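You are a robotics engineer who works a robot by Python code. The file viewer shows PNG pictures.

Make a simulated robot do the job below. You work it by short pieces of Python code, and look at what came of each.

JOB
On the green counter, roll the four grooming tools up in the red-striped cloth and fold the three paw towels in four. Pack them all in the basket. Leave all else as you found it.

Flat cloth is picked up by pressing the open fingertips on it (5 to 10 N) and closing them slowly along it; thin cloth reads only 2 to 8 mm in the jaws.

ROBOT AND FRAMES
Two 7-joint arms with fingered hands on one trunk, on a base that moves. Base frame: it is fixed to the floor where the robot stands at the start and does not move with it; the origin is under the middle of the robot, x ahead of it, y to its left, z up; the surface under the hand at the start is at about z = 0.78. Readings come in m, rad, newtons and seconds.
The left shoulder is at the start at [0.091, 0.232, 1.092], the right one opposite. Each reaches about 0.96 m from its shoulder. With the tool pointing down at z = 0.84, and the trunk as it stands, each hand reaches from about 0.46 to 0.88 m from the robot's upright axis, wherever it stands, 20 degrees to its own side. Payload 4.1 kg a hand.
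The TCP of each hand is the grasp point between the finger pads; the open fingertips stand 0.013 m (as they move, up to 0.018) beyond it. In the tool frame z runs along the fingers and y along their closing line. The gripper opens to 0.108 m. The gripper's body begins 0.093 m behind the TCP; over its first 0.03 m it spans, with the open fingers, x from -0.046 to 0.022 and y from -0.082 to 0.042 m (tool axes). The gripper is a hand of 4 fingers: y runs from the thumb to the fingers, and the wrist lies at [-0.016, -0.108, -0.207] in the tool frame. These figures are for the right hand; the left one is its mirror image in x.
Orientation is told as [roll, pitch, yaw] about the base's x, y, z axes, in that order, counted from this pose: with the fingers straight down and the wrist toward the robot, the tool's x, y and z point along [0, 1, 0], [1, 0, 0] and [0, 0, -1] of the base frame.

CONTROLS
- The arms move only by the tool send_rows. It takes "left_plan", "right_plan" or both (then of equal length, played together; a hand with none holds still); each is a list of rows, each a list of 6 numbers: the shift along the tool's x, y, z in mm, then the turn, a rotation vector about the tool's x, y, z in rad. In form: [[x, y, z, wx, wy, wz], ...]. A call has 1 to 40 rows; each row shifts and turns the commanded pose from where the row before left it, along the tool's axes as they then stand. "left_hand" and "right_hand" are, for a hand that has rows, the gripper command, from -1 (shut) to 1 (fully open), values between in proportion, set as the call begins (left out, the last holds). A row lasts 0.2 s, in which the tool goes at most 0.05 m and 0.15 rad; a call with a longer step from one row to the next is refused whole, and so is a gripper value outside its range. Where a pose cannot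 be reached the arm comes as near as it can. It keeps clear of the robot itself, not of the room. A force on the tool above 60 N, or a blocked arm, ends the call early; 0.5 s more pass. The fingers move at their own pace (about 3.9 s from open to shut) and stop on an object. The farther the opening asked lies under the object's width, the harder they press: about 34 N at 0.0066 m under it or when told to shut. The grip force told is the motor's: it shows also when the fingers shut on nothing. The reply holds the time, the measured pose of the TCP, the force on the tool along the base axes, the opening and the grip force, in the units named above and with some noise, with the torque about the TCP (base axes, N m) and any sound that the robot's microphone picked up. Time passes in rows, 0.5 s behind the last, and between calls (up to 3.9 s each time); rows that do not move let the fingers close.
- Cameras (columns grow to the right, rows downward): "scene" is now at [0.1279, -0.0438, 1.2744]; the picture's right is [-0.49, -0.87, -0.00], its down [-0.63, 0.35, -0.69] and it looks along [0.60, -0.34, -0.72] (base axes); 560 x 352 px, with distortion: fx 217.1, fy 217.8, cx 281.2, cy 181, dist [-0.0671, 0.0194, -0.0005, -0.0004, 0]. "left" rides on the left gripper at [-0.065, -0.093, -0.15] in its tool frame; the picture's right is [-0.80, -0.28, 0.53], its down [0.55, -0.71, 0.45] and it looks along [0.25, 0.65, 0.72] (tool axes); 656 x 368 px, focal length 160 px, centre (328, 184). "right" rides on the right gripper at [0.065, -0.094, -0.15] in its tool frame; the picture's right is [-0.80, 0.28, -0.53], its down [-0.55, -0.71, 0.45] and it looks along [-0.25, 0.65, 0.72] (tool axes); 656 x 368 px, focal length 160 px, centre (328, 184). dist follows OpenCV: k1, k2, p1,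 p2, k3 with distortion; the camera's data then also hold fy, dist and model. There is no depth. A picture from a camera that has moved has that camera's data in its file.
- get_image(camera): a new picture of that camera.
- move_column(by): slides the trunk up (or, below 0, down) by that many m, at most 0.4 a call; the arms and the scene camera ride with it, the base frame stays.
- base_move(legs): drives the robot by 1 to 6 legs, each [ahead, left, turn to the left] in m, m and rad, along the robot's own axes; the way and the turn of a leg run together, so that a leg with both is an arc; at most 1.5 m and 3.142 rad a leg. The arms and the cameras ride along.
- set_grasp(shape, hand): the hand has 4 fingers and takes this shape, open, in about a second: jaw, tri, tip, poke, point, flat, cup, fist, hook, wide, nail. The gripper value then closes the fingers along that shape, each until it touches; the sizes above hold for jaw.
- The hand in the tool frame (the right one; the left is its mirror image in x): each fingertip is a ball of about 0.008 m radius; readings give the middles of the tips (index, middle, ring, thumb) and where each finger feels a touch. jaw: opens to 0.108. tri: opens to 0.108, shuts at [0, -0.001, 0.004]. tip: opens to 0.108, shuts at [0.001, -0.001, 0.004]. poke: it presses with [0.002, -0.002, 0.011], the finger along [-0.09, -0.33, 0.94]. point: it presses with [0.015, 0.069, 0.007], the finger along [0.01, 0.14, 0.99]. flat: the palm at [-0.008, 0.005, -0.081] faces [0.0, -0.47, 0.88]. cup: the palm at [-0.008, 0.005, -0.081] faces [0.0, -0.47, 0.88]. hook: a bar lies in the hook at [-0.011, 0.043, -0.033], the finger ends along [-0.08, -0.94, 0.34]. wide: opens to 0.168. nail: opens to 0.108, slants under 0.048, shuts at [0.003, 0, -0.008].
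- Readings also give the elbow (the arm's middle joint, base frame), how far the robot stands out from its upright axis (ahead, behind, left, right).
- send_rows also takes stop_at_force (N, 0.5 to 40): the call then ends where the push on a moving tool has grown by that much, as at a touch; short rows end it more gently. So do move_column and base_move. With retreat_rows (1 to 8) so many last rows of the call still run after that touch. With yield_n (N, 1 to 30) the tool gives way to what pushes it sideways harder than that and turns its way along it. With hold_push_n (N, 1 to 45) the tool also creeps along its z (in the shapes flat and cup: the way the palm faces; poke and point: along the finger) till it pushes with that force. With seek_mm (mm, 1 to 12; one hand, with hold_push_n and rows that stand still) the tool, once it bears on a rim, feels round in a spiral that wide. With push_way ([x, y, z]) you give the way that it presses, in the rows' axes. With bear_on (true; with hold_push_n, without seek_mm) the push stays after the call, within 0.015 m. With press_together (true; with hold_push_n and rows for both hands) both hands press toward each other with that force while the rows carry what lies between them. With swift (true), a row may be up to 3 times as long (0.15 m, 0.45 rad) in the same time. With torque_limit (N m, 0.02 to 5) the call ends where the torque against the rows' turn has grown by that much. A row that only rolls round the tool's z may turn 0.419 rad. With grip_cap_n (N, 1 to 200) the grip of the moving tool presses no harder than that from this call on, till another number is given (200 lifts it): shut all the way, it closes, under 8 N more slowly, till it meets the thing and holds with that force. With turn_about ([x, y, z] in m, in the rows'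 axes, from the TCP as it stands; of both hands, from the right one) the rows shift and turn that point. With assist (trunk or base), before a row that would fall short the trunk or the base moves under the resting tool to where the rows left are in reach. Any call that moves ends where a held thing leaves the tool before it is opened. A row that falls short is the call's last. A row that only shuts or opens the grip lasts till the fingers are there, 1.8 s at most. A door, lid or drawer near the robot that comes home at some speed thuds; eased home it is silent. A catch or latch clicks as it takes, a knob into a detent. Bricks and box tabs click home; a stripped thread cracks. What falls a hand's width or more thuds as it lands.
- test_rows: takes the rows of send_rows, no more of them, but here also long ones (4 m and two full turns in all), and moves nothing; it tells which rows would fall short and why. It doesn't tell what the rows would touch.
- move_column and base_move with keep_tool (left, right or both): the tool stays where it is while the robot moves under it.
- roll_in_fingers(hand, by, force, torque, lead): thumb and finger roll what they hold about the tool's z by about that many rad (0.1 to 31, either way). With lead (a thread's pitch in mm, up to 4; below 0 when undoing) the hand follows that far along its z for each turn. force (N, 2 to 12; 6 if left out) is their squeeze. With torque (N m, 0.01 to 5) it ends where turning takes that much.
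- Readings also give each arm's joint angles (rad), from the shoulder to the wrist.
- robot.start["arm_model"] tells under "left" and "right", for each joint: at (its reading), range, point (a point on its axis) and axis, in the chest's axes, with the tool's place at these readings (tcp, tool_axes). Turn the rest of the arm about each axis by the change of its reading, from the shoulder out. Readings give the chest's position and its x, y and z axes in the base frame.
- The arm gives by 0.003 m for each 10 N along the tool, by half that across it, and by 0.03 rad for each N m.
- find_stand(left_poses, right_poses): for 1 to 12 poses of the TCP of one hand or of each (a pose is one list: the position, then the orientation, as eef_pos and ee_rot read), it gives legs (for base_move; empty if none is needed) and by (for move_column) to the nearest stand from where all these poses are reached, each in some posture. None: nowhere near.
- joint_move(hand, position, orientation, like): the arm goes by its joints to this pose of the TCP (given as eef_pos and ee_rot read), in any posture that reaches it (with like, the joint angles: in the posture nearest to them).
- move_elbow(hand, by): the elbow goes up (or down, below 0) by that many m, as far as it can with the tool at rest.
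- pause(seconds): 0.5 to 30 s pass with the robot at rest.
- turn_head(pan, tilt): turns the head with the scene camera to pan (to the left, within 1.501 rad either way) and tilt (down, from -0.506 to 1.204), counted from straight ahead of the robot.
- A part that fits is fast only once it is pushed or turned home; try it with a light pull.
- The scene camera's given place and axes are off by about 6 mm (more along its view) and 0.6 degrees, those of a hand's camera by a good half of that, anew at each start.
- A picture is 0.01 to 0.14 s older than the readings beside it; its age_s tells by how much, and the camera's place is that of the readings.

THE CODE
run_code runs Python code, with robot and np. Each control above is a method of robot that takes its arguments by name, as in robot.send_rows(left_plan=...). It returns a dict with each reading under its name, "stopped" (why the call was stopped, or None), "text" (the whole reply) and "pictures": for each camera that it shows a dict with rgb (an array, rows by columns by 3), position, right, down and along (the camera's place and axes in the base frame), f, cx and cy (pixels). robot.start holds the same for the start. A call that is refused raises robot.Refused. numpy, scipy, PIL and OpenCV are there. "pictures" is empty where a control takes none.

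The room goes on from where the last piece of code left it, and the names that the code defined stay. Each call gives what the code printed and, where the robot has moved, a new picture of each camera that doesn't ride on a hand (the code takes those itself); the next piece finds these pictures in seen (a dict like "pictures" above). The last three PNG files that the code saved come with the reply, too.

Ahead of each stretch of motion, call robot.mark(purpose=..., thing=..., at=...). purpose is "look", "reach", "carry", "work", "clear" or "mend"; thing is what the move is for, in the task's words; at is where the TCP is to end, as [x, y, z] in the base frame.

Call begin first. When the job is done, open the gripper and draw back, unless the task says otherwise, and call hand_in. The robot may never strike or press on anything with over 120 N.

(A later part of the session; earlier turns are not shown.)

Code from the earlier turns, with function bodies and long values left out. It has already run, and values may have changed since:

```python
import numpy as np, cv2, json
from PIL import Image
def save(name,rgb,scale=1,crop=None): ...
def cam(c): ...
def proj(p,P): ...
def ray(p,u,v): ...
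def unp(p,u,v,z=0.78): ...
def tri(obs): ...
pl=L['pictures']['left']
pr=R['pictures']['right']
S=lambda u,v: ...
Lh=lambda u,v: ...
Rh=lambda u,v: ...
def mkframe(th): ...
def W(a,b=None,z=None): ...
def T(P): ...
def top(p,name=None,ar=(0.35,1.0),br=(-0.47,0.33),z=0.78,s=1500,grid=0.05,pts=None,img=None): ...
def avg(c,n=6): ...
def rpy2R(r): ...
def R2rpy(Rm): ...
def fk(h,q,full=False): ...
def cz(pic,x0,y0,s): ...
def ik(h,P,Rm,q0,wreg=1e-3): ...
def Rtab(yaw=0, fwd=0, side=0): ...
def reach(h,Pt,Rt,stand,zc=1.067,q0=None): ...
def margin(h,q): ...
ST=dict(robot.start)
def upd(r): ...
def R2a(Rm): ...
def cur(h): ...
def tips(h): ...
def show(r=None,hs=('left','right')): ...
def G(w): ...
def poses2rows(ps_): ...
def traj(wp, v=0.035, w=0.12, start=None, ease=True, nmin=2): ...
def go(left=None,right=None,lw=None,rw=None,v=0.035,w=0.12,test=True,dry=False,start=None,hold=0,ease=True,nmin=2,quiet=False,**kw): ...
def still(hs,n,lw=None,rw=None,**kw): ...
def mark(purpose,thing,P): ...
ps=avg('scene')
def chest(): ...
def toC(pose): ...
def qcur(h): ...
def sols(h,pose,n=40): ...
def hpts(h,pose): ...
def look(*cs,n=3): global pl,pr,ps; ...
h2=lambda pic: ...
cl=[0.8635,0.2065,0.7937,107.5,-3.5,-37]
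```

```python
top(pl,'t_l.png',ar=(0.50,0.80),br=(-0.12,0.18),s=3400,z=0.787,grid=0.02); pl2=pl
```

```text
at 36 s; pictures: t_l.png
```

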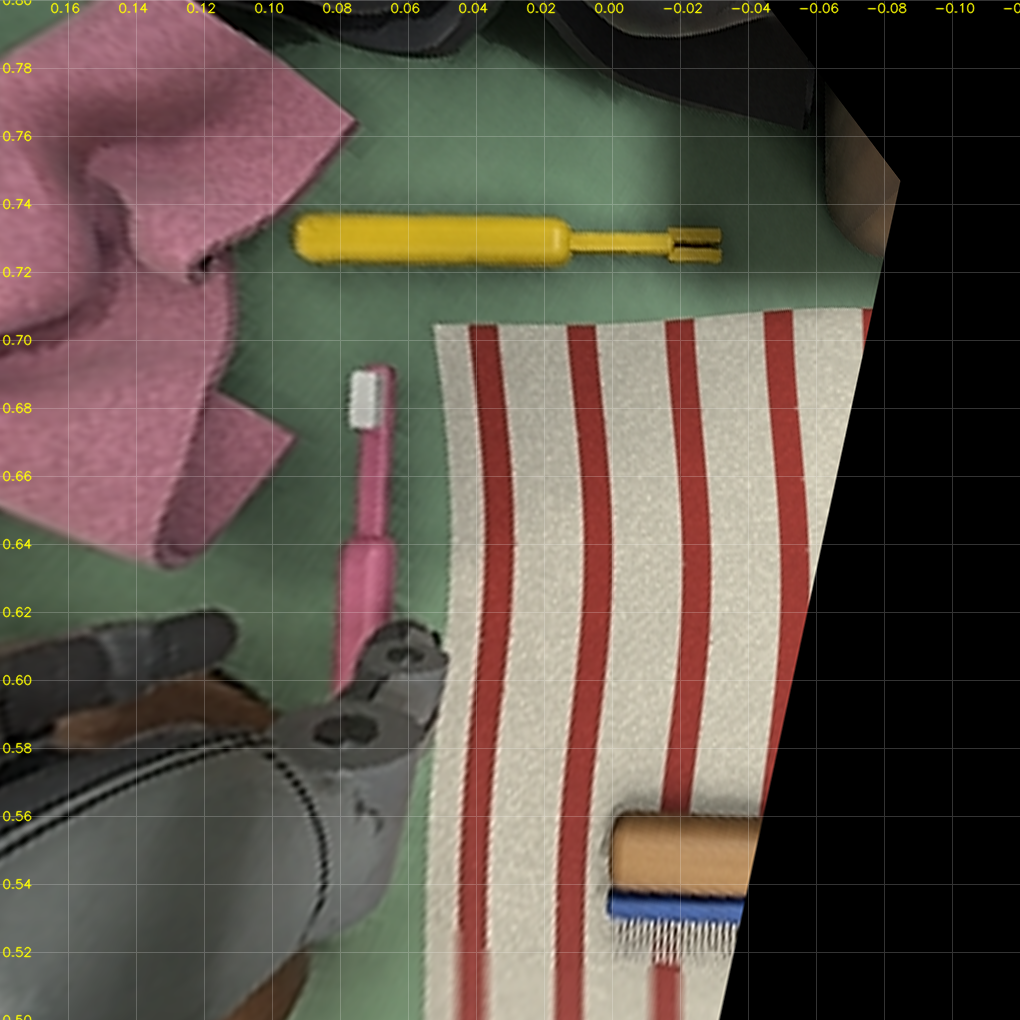

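```python
mark('reach','pink toothbrush',(0.612,0.075,0.794))
go(left=[[0.614,0.0745,0.808,87.3,-1,0],[0.612,0.075,0.7962,87.3,-2,0]],lw=0.027,v=[0.01,0.006])
go(left=[[0.612,0.075,0.7938,87.3,-2,0]],lw=0.0,nmin=3,hold=3,ease=False,grip_cap_n=12)
print(ST['left_fingertips'])
look('left'); save('l.png',pl['rgb'],4,(220,100,500,300))
if ST['left_grip_width']>0.007:
    mark('carry','pink toothbrush onto the red-striped cloth',(0.533,-0.067,0.81))
    go(left=[[0.612,0.070,0.825,85,-2,0],[0.575,0.0,0.845,42,-2,0],[0.537,-0.062,0.832,3,-2,0],[0.533,-0.067,0.818,-1.3,-2,0]],v=[0.015,0.035,0.035,0.012],w=0.135)
    look('left','right'); save('l2.png',pl['rgb'],4,(220,100,500,300)); save('r.png',pr['rgb'],6,(110,50,290,200))
```

```text
t 37.1 stopped: None
  >> left joints allow a turn about the tool's z of: [2.094, -3.84]
  left [0.613 0.075 0.796] [87.4 -1.7  0.1] F [ 0.9 -1.1 -1.3] w 0.0241 gf 0.0 q [ 1.68  0.65 -1.77  1.48 -1.62  1.69 -0.49]
t 38.8 stopped: None
  >> left_mean force: [0.32, -1.64, -0.8] | left_touch: [[-0.0006, 0.0069, 0.0054], -, -, [-0.0004, -0.0074, 0.0036]] | right_mean force: [0.01, 0.9, -0.37] | left joints allow a turn about the tool's z of: [2.094, -3.84]
  left [0.612 0.075 0.795] [87.4 -2.2  0.1] F [ 0.6 -1.5 -1. ] w 0.0086 gf 11.6 q [ 1.68  0.65 -1.77  1.49 -1.62  1.68 -0.49]
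[[-0.0009, 0.0108, 0.0048], [0.0094, -0.0041, -0.058], [0.0273, -0.0068, -0.0677], [0.0004, -0.013, 0.0026]]
t 42.9 stopped: None
  >> left_touch: [[0.0, 0.0067, 0.0038], -, -, [-0.0007, -0.0068, 0.0033]] | left joints allow a turn about the tool's z of: [0.873, -5.061]
  left [ 0.532 -0.067  0.818] [-1.6 -1.9  0. ] F [-0.7 -1.7 -0.9] w 0.009 gf 12.1 q [ 1.81  0.64 -1.71  2.01 -2.07  1.23 -1.27]
at 43 s; pictures: scene, l.png, l2.png, r.png
```

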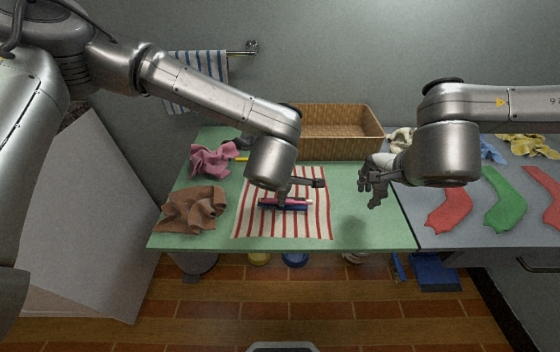

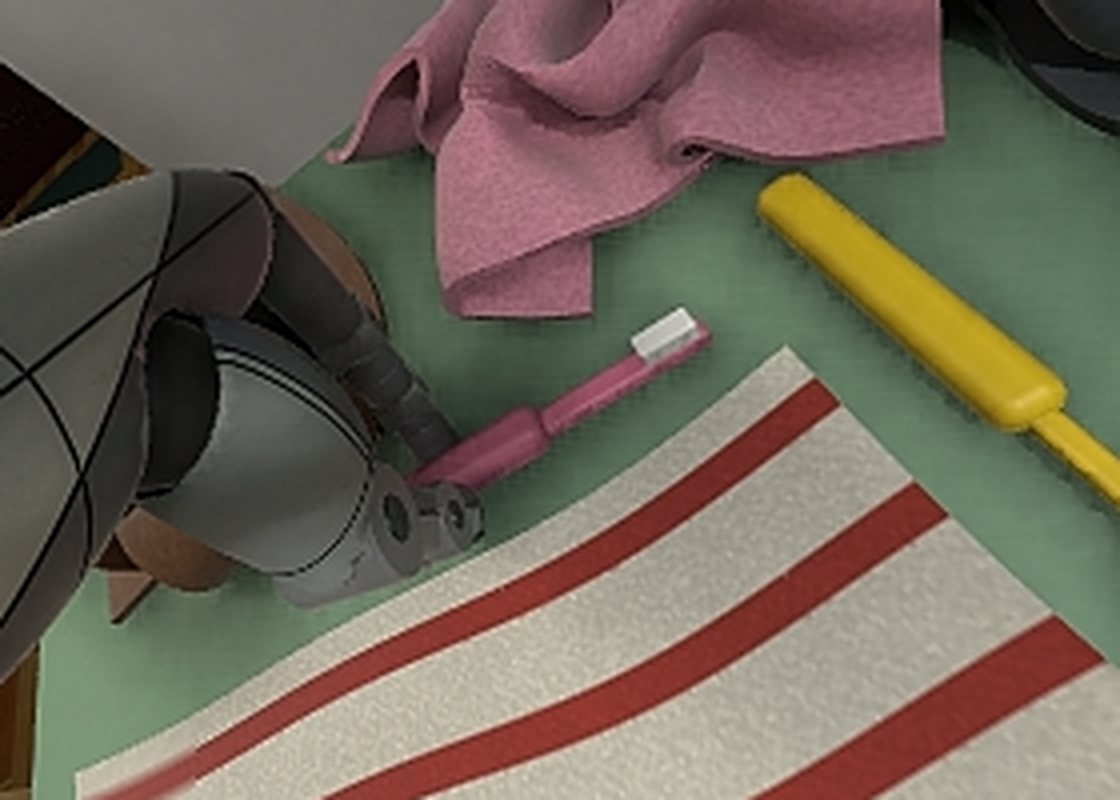

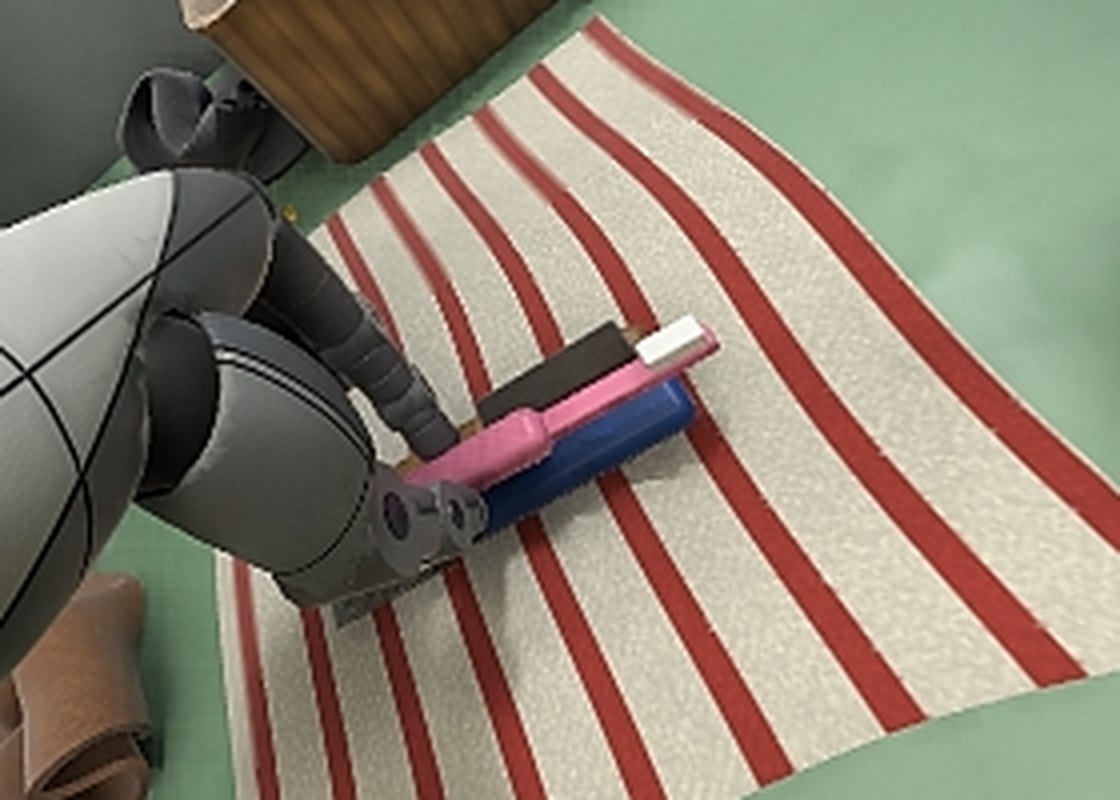

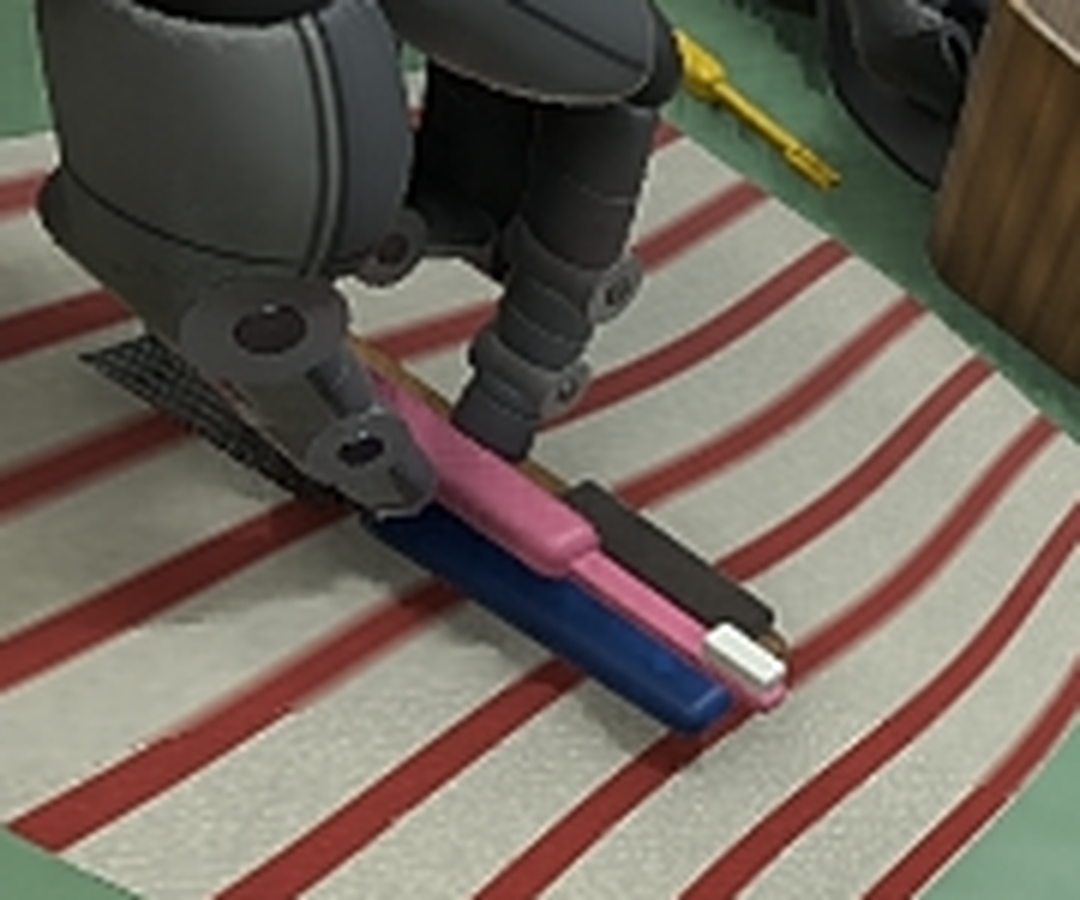

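```python
mark('carry','pink toothbrush onto the red-striped cloth',(0.5315,-0.067,0.8075))
go(left=[[0.531,-0.067,0.8075,-1.5,-1,0]],v=0.006)
still(['left'],2,lw=0.019)
mark('reach','yellow tick tool',(0.7295,0.044,0.794))
go(left=[[0.532,-0.066,0.832,-1.5,-1,0],[0.62,-0.015,0.85,-1,-1,0],[0.72,0.04,0.83,-1,-1,0],[0.7295,0.044,0.808,-1,-2,0]],lw=0.03,v=[0.012,0.035,0.035,0.012])
look('left','right','scene'); save('r.png',pr['rgb'],6,(110,50,290,200))
top(pl,'t_l.png',ar=(0.60,0.80),br=(-0.12,0.18),s=3400,z=0.787,grid=0.02);
```

```text
t 43.9 stopped: None
  >> left_touch: [[-0.0004, 0.0074, 0.0037], -, -, [-0.0011, -0.0074, 0.0029]] | left joints allow a turn about the tool's z of: [0.873, -5.061]
  left [ 0.532 -0.067  0.808] [-1.6 -1.  -0.3] F [-0.4 -0.3 -0.6] w 0.009 gf 12.1 q [ 1.79  0.63 -1.72  2.02 -2.11  1.24 -1.24]
t 45.7 stopped: None
  >> left_mean force: [-0.46, -0.61, -0.4] | right_mean force: [0.34, 0.95, -0.28] | left joints allow a turn about the tool's z of: [0.873, -5.061]
  left [ 0.532 -0.067  0.807] [-1.6 -1.  -0.3] F [-0.1 -0.8 -0.5] w 0.018 gf 0.0 q [ 1.79  0.63 -1.72  2.02 -2.11  1.24 -1.24]
t 48.5 stopped: None
  >> left joints allow a turn about the tool's z of: [0.524, -2.094]
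  left [0.729 0.045 0.809] [-0.9 -2.1  0.3] F [-1.3 -2.2  0. ] w 0.0288 gf 0.1 q [ 1.67  0.81 -1.76  1.46 -1.89  0.88 -1.96]
at 49 s; pictures: scene, r.png, t_l.png
```

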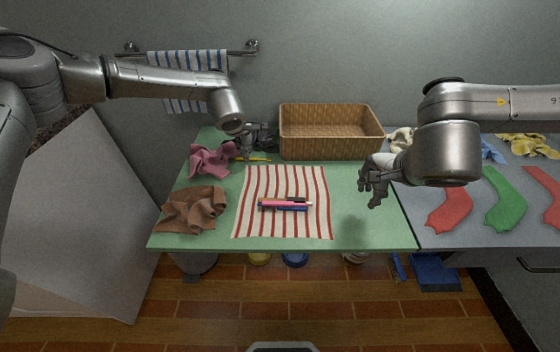

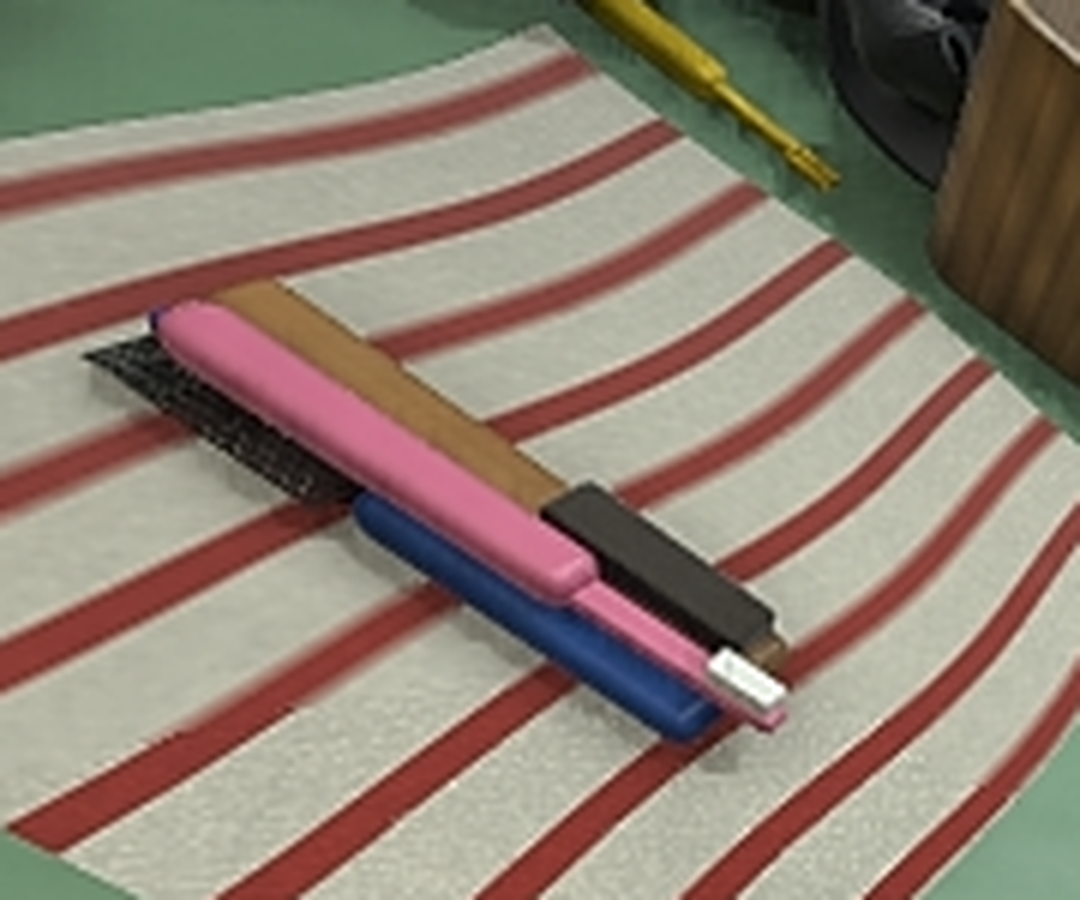

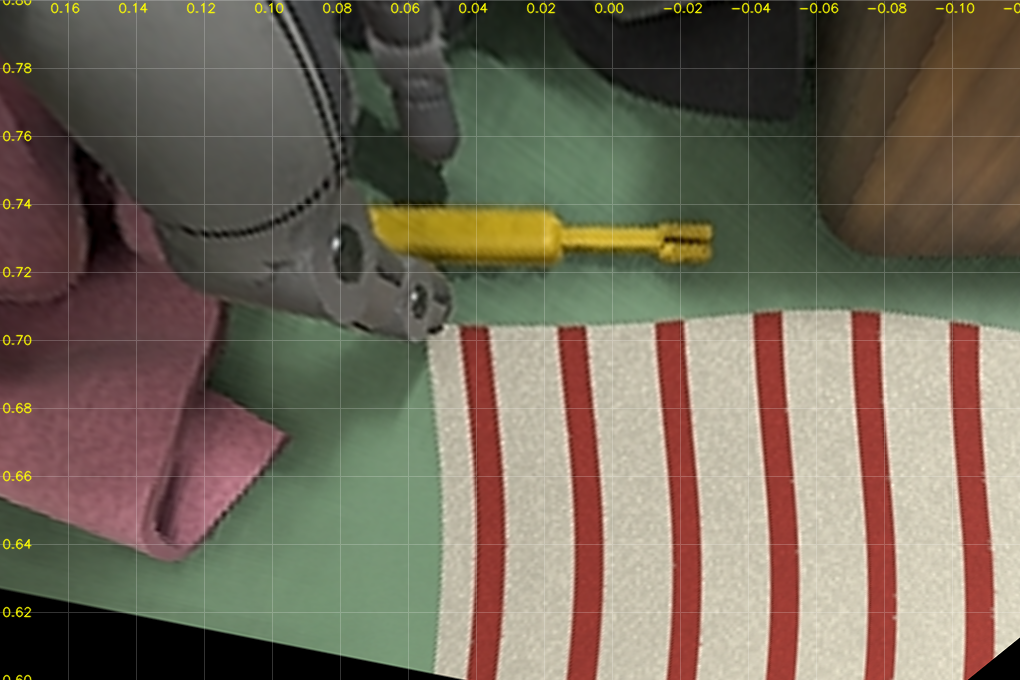

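```python
mark('reach','yellow tick tool',(0.731,0.046,0.794))
go(left=[[0.7315,0.046,0.7962,-1,-2,0]],lw=0.025,v=0.007)
go(left=[[0.731,0.046,0.7935,-1,-2.5,0]],lw=0.0,nmin=3,hold=3,ease=False,grip_cap_n=12)
print(ST['left_fingertips'])
if ST['left_grip_width']>0.006:
    mark('carry','yellow tick tool onto the red-striped cloth',(0.549,-0.045,0.818))
    go(left=[[0.728,0.044,0.822,-1,-2.5,0],[0.64,0.0,0.845,-1,-2.5,0],[0.556,-0.042,0.836,-1.3,-2.5,0],[0.549,-0.045,0.825,-1.3,-3,0]],v=[0.015,0.035,0.035,0.012])
    look('left','right'); save('l2.png',pl['rgb'],4,(220,100,500,300)); save('r.png',pr['rgb'],6,(110,50,290,200))
```

```text
t 49.6 stopped: None
  >> left joints allow a turn about the tool's z of: [0.524, -2.094]
  left [0.731 0.046 0.796] [-0.8 -1.6 -0.1] F [-0.1 -1.5 -0.7] w 0.0263 gf 0.0 q [ 1.65  0.8  -1.76  1.45 -1.92  0.86 -1.94]
t 51.3 stopped: None
  >> left_mean force: [-1.44, -0.02, 1.83] | left_touch: [[-0.0011, 0.009, 0.0049], -, -, [-0.0003, -0.0055, 0.0031]] | right_mean force: [-0.2, 1.12, -0.16] | left joints allow a turn about the tool's z of: [0.524, -2.094]
  left [0.731 0.046 0.794] [-1.3 -2.8 -0.1] F [-1.3 -0.5  1.8] w 0.0122 gf 11.8 q [ 1.65  0.8  -1.76  1.43 -1.88  0.86 -1.98]
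[[-0.0013, 0.013, 0.0038], [0.0089, -0.0039, -0.0571], [0.0268, -0.0078, -0.0663], [0.0003, -0.0125, 0.0031]]
t 54.1 stopped: None
  >> left_touch: [[-0.0011, 0.0082, 0.0039], -, -, [0.0005, -0.0064, 0.0035]] | left joints allow a turn about the tool's z of: [0.873, -5.411]
  left [ 0.549 -0.046  0.824] [-1.  -2.8  0.2] F [-0.6 -1.4  0.2] w 0.0122 gf 11.8 q [ 1.81  0.71 -1.72  1.98 -2.04  1.19 -1.35]
at 54 s; pictures: scene, l2.png, r.png
```

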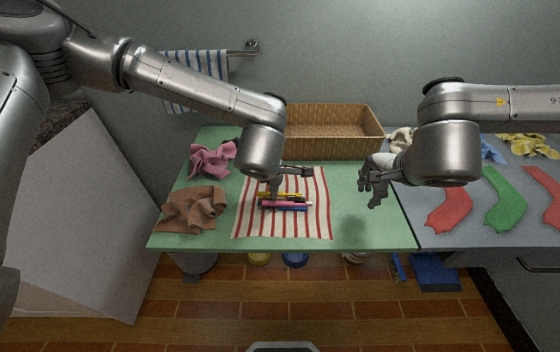

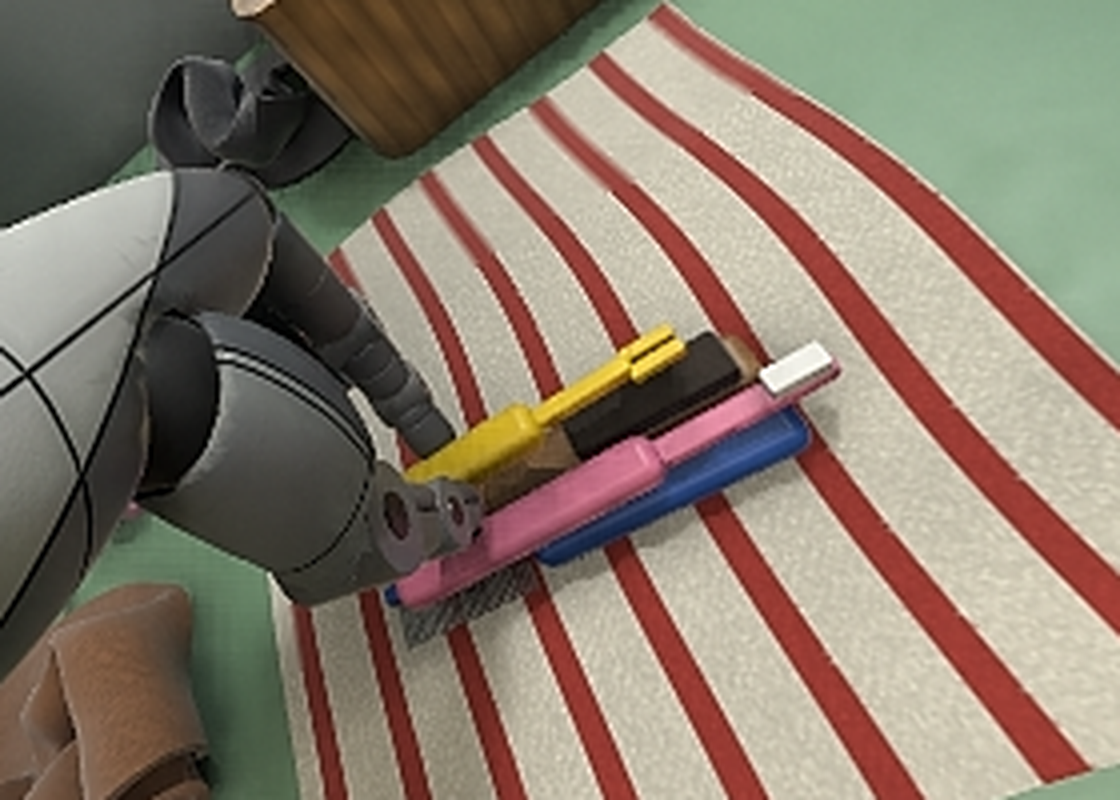

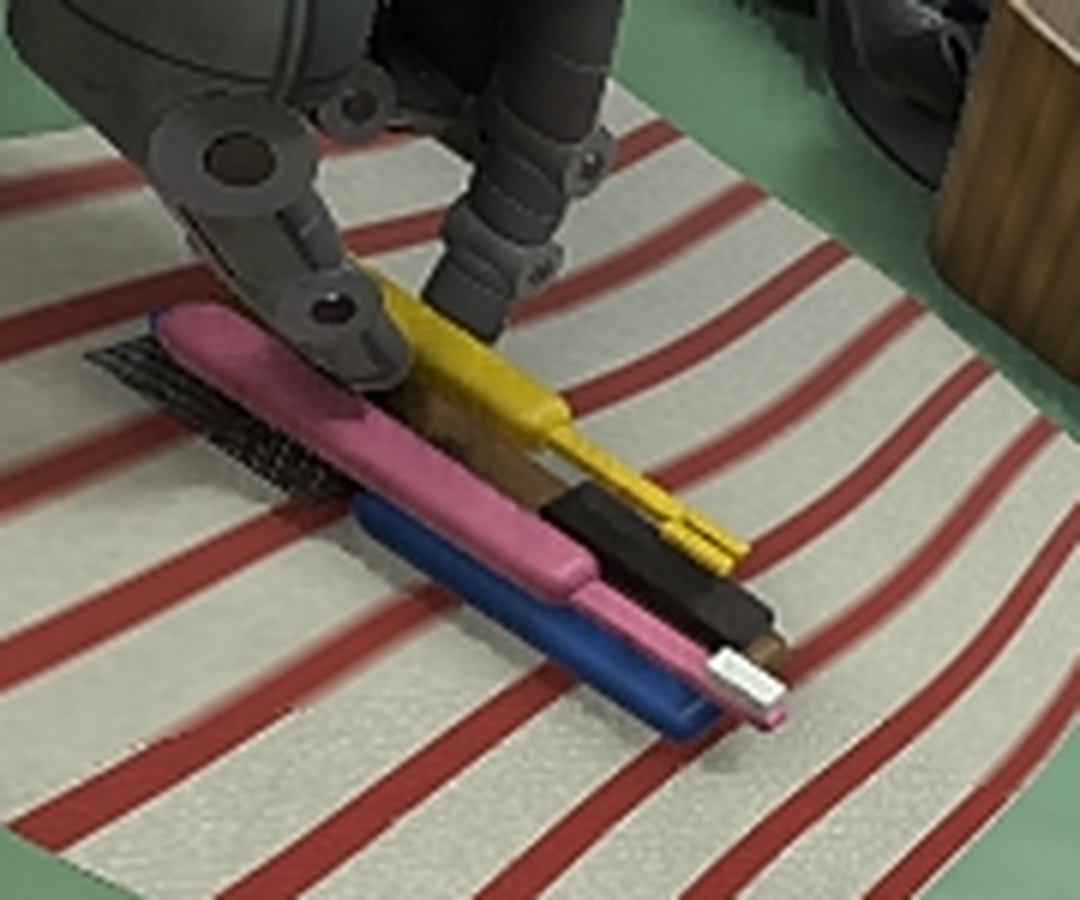

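```python
mark('carry','yellow tick tool onto the red-striped cloth',(0.547,-0.046,0.817))
go(left=[[0.547,-0.046,0.8172,-1.2,-5,0]],v=0.005)
still(['left'],2,lw=0.019)
mark('reach','near edge of the red-striped cloth',(0.46,0.022,0.81))
cr=cur('right')
go(left=[[0.546,-0.044,0.84,-1,-4,0],[0.50,0.0,0.845,0,-2,0],[0.462,0.022,0.815,0,0,0]],right=[[0.488,-0.26,0.878,0,0,0],[0.475,-0.20,0.85,0,-1,0],[0.46,-0.166,0.815,0,-1,0]],lw=0.025,rw=0.025,v=[0.012,0.03,0.025])
look('left','right','scene')
i1=top(pl,None,ar=(0.39,0.60),br=(-0.24,0.10),s=3000,z=0.783,grid=0.02);i2=top(pr,None,ar=(0.39,0.60),br=(-0.24,0.10),s=3000,z=0.783,grid=0.02)
Image.fromarray(np.vstack([i1,i2])).save('t.png'); save('l.png',pl['rgb'],2)
```

```text
t 55.2 stopped: None
  >> left_touch: [[-0.0006, 0.0082, 0.0046], -, -, [-0.0011, -0.0061, 0.0044]] | left joints allow a turn about the tool's z of: [0.873, -5.411]
  left [ 0.547 -0.046  0.818] [-1.1 -5.1  0. ] F [-0.2 -1.3  0.5] w 0.0122 gf 11.4 q [ 1.81  0.71 -1.74  1.96 -2.    1.16 -1.38]
t 56.6 stopped: None
  >> left_mean force: [-0.69, -1.33, 0.23] | left_touch: [-, -, -, [-0.0039, -0.0195, 0.0128]] | right_mean force: [0.17, 0.93, -0.27] | left joints allow a turn about the tool's z of: [0.873, -5.411]
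  left [ 0.547 -0.046  0.817] [-1.1 -5.1  0. ] F [-0.1 -1.6 -0.2] w 0.0169 gf 0.1 q [ 1.81  0.71 -1.74  1.96 -2.    1.16 -1.38]
t 59.3 stopped: None
  >> left joints allow a turn about the tool's z of: [2.793, -4.887] | right joints allow a turn about the tool's z of: [4.887, -1.047]
  left [0.463 0.023 0.815] [-0.1 -0.  -0.1] F [-0.  -0.4 -0.8] w 0.0266 gf 0.1 q [ 1.79  0.82 -1.76  2.37 -2.21  1.34 -1.07]
  right [ 0.461 -0.167  0.815] [ 0.1 -1.  -0. ] F [-0.4  0.7  1.2] w 0.0245 gf 0.1 q [ 1.44  0.9  -1.38  2.38 -2.23  1.59 -1.32]
at 59 s; pictures: scene, t.png, l.png
```

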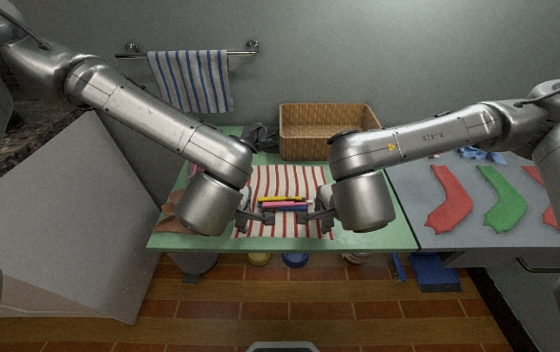

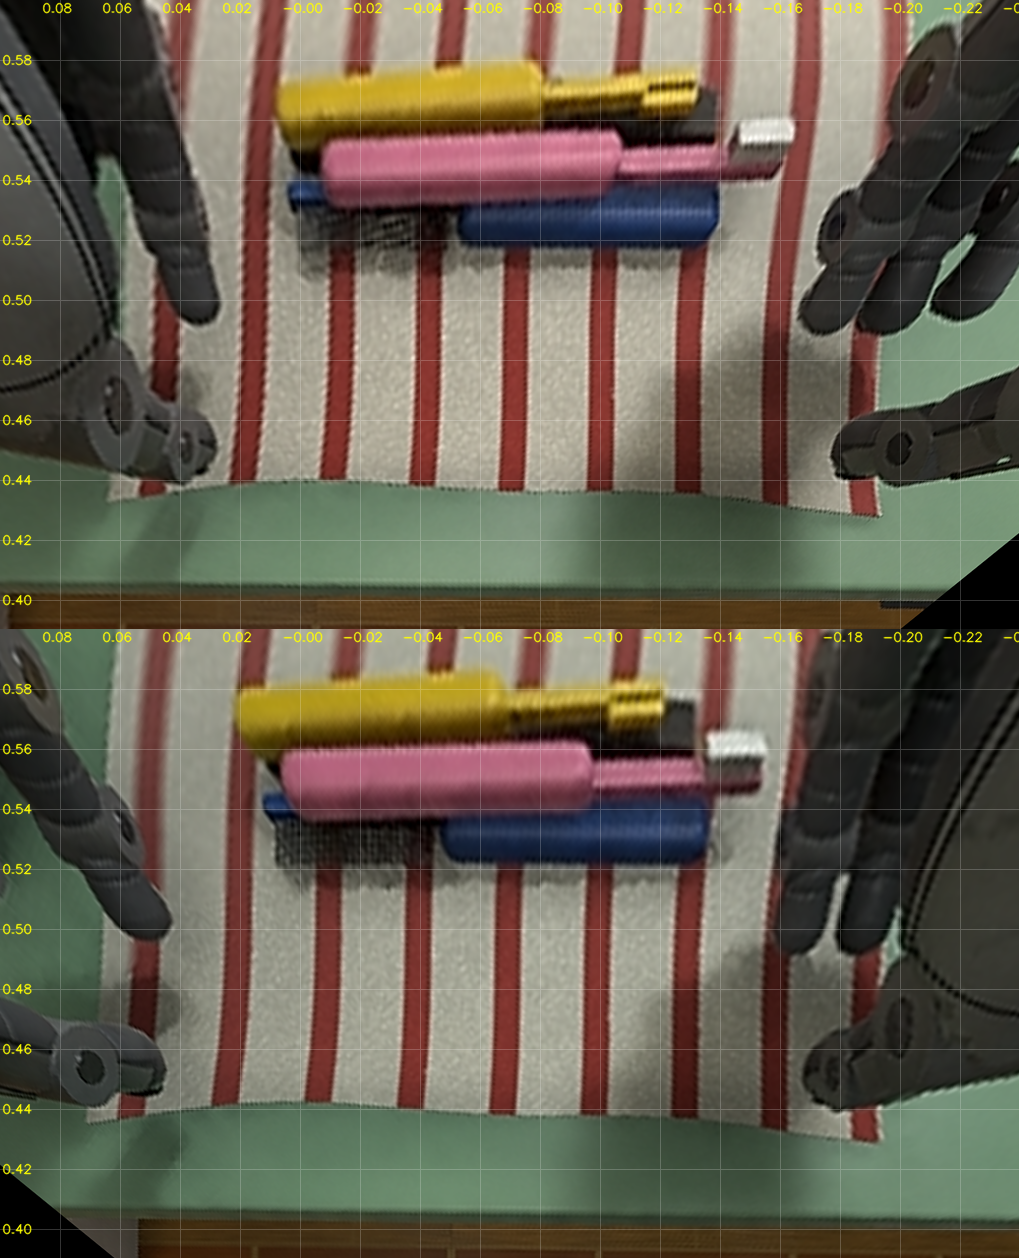

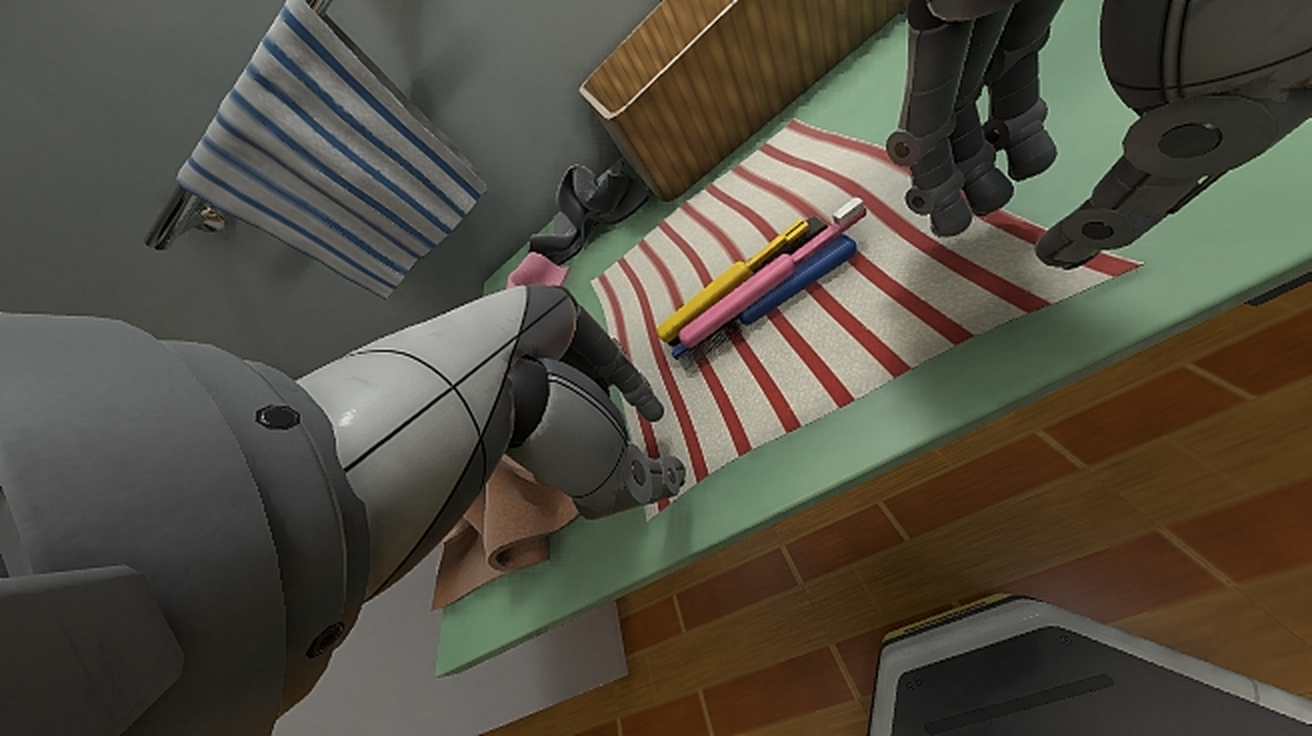

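```python
mark('reach','near edge of the red-striped cloth',(0.466,0.024,0.795))
go(left=[[0.466,0.024,0.7985,0,0,0]],right=[[0.459,-0.162,0.7985,0,-1.5,0]],v=0.008)
r=still(['left','right'],3,hold_push_n=6)
mark('work','pinch the near edge of the red-striped cloth',(0.474,0.024,0.795))
row=[[0,1.6,0,0,0,0]]*5+[[0.]*6]*2
r=upd(robot.send_rows(left_plan=row,right_plan=row,left_hand=-1,right_hand=-1,hold_push_n=6,grip_cap_n=20)); show(r)
look('left','right'); save('l.png',pl['rgb'],2);save('r.png',pr['rgb'],2)
```

```text
t 60.6 stopped: None
  >> left joints allow a turn about the tool's z of: [2.793, -4.887] | right joints allow a turn about the tool's z of: [1.222, -1.047]
  left [0.466 0.024 0.798] [-0.1 -0.  -0.1] F [-1.2 -0.1  0.2] w 0.0266 gf 0.1 q [ 1.76  0.81 -1.78  2.35 -2.26  1.34 -1.06]
  right [ 0.459 -0.162  0.798] [-0.  -1.6 -0. ] F [-0.9  1.9  2.3] w 0.0245 gf 0.0 q [ 1.42  0.87 -1.4   2.37 -2.26  1.58 -1.31]
t 61.5 stopped: None
  >> left_mean force: [-1.03, -0.15, 0.21] | left_touch: [[-0.0033, 0.0227, 0.0132], -, -, -] | right_mean force: [0.09, 1.8, 1.99] | left joints allow a turn about the tool's z of: [2.793, -0.873] | right joints allow a turn about the tool's z of: [1.222, -1.047]
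  left [0.466 0.024 0.794] [-0.1  0.1 -0.1] F [-0.6 -0.7  2.3] w 0.0266 gf 0.1 q [ 1.74  0.8  -1.78  2.35 -2.27  1.35 -1.06]
  right [ 0.459 -0.162  0.796] [ 0.1 -1.6  0. ] F [-0.6  1.6  1.8] w 0.0245 gf 0.1 q [ 1.41  0.87 -1.4   2.37 -2.27  1.58 -1.31]
t 63.4 stopped: None
  >> left_mean force: [-3.24, 0.23, 6.81] | right_mean force: [0.31, 1.24, 1.56] | left joints allow a turn about the tool's z of: [2.618, -0.873] | right joints allow a turn about the tool's z of: [1.222, -1.047]
  left [0.473 0.024 0.794] [-0.2 -0.1 -0.1] F [-2.9 -1.5  6.8] w 0.0 gf 20.6 q [ 1.75  0.81 -1.78  2.33 -2.26  1.32 -1.08]
  right [ 0.467 -0.161  0.794] [ 0.1 -1.6  0. ] F [-0.1  1.4  1.7] w 0.0 gf 19.4 q [ 1.41  0.87 -1.4   2.34 -2.28  1.56 -1.33]
at 68 s; pictures: scene, l.png, r.png
```

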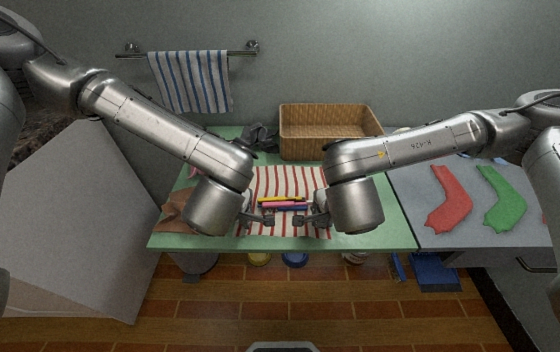

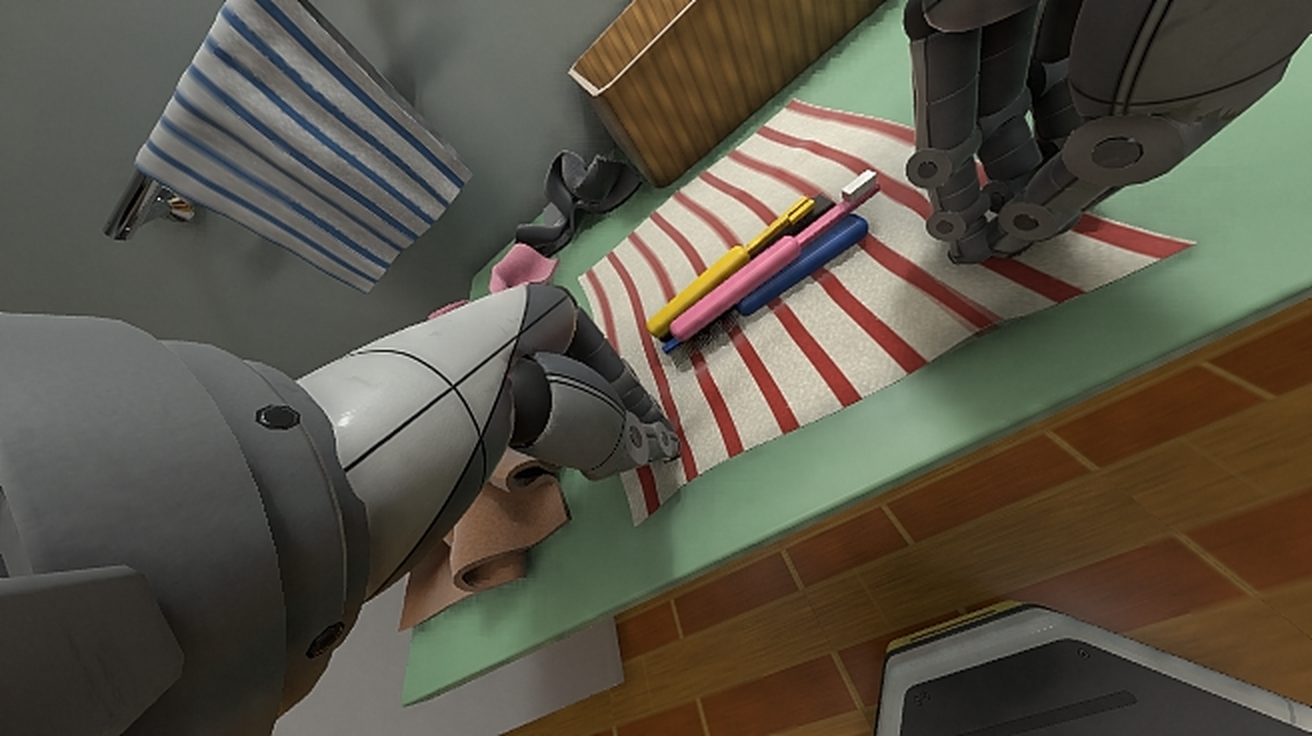

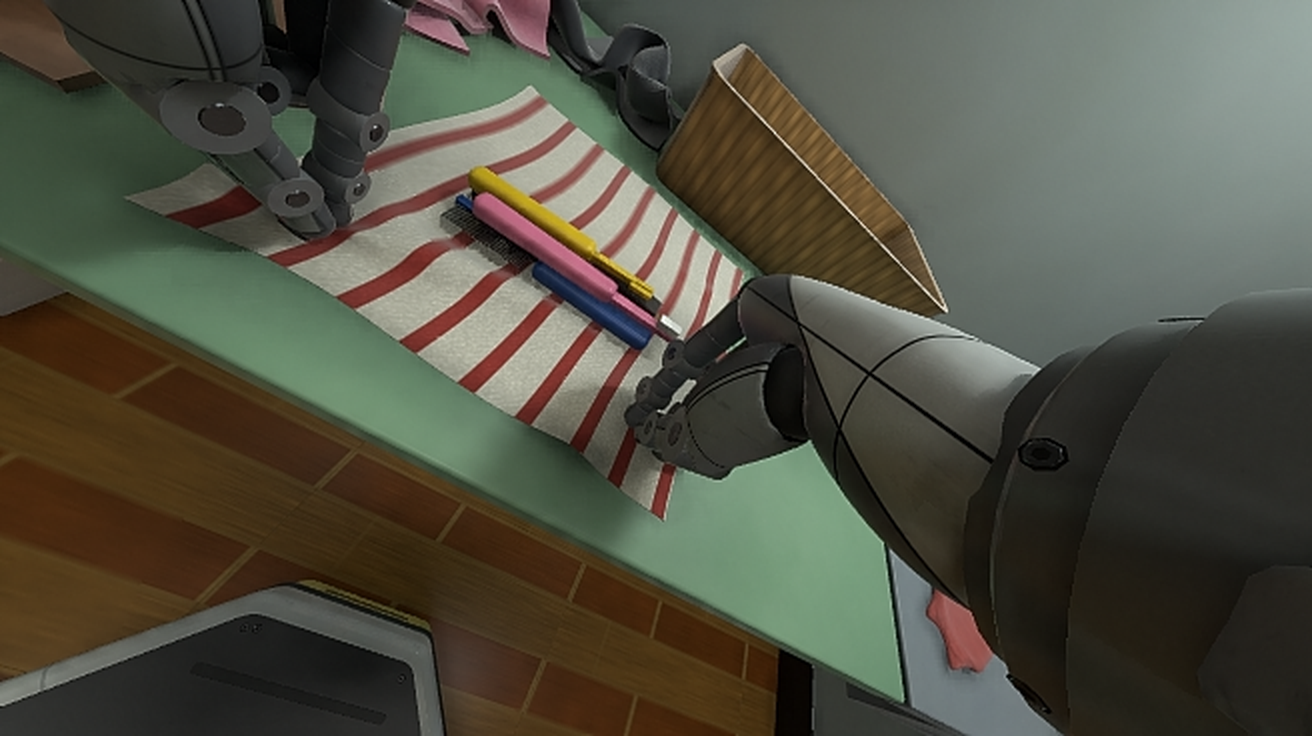

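```python
print(ST['left_fingertips'],ST['right_fingertips'])
def two(name,a,b,vert=True):
    im=Image.new('RGB',(max(a.width,b.width),a.height+b.height) if vert else (a.width+b.width,max(a.height,b.height)));im.paste(a,(0,0));im.paste(b,(0,a.height) if vert else (a.width,0));im.save(name)
def crop(p,box,s): 
    im=Image.fromarray(p['rgb']).crop(box); return im.resize((int(im.width*s),int(im.height*s)),Image.LANCZOS)
two('z.png',crop(pl,(420,70,610,190),6),crop(pr,(50,60,240,180),6))
i1=top(pl,None,ar=(0.39,0.60),br=(-0.24,0.10),s=3000,z=0.783,grid=0.02);i2=top(pr,None,ar=(0.39,0.60),br=(-0.24,0.10),s=3000,z=0.783,grid=0.02)
Image.fromarray(np.vstack([i1,i2])).save('t.png')
look('scene')
print('corner L',T(tri([h2(pl)(636,526),h2(pr)(125,198)])[0]),'corner R',T(tri([h2(pl)(1197,242),h2(pr)(664,520)])[0]),'far L',T(tri([h2(pl)(580,275),h2(pr)(531,86)])[0]))
```

```text
[[-0.0022, 0.0037, 0.0046], [0.0086, -0.004, -0.0539], [0.0272, -0.0061, -0.0625], [-0.0021, -0.0065, 0.0042]] [[0.0084, 0.0047, 0.0037], [-0.01, 0.0015, 0.0038], [-0.0281, 0.0022, 0.0012], [0.0016, -0.0041, 0.0029]]
corner L [0.429 0.045 0.807] corner R [ 0.43  -0.189  0.782] far L [0.667 0.044 0.803]
at 71 s; pictures: z.png, t.png
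```

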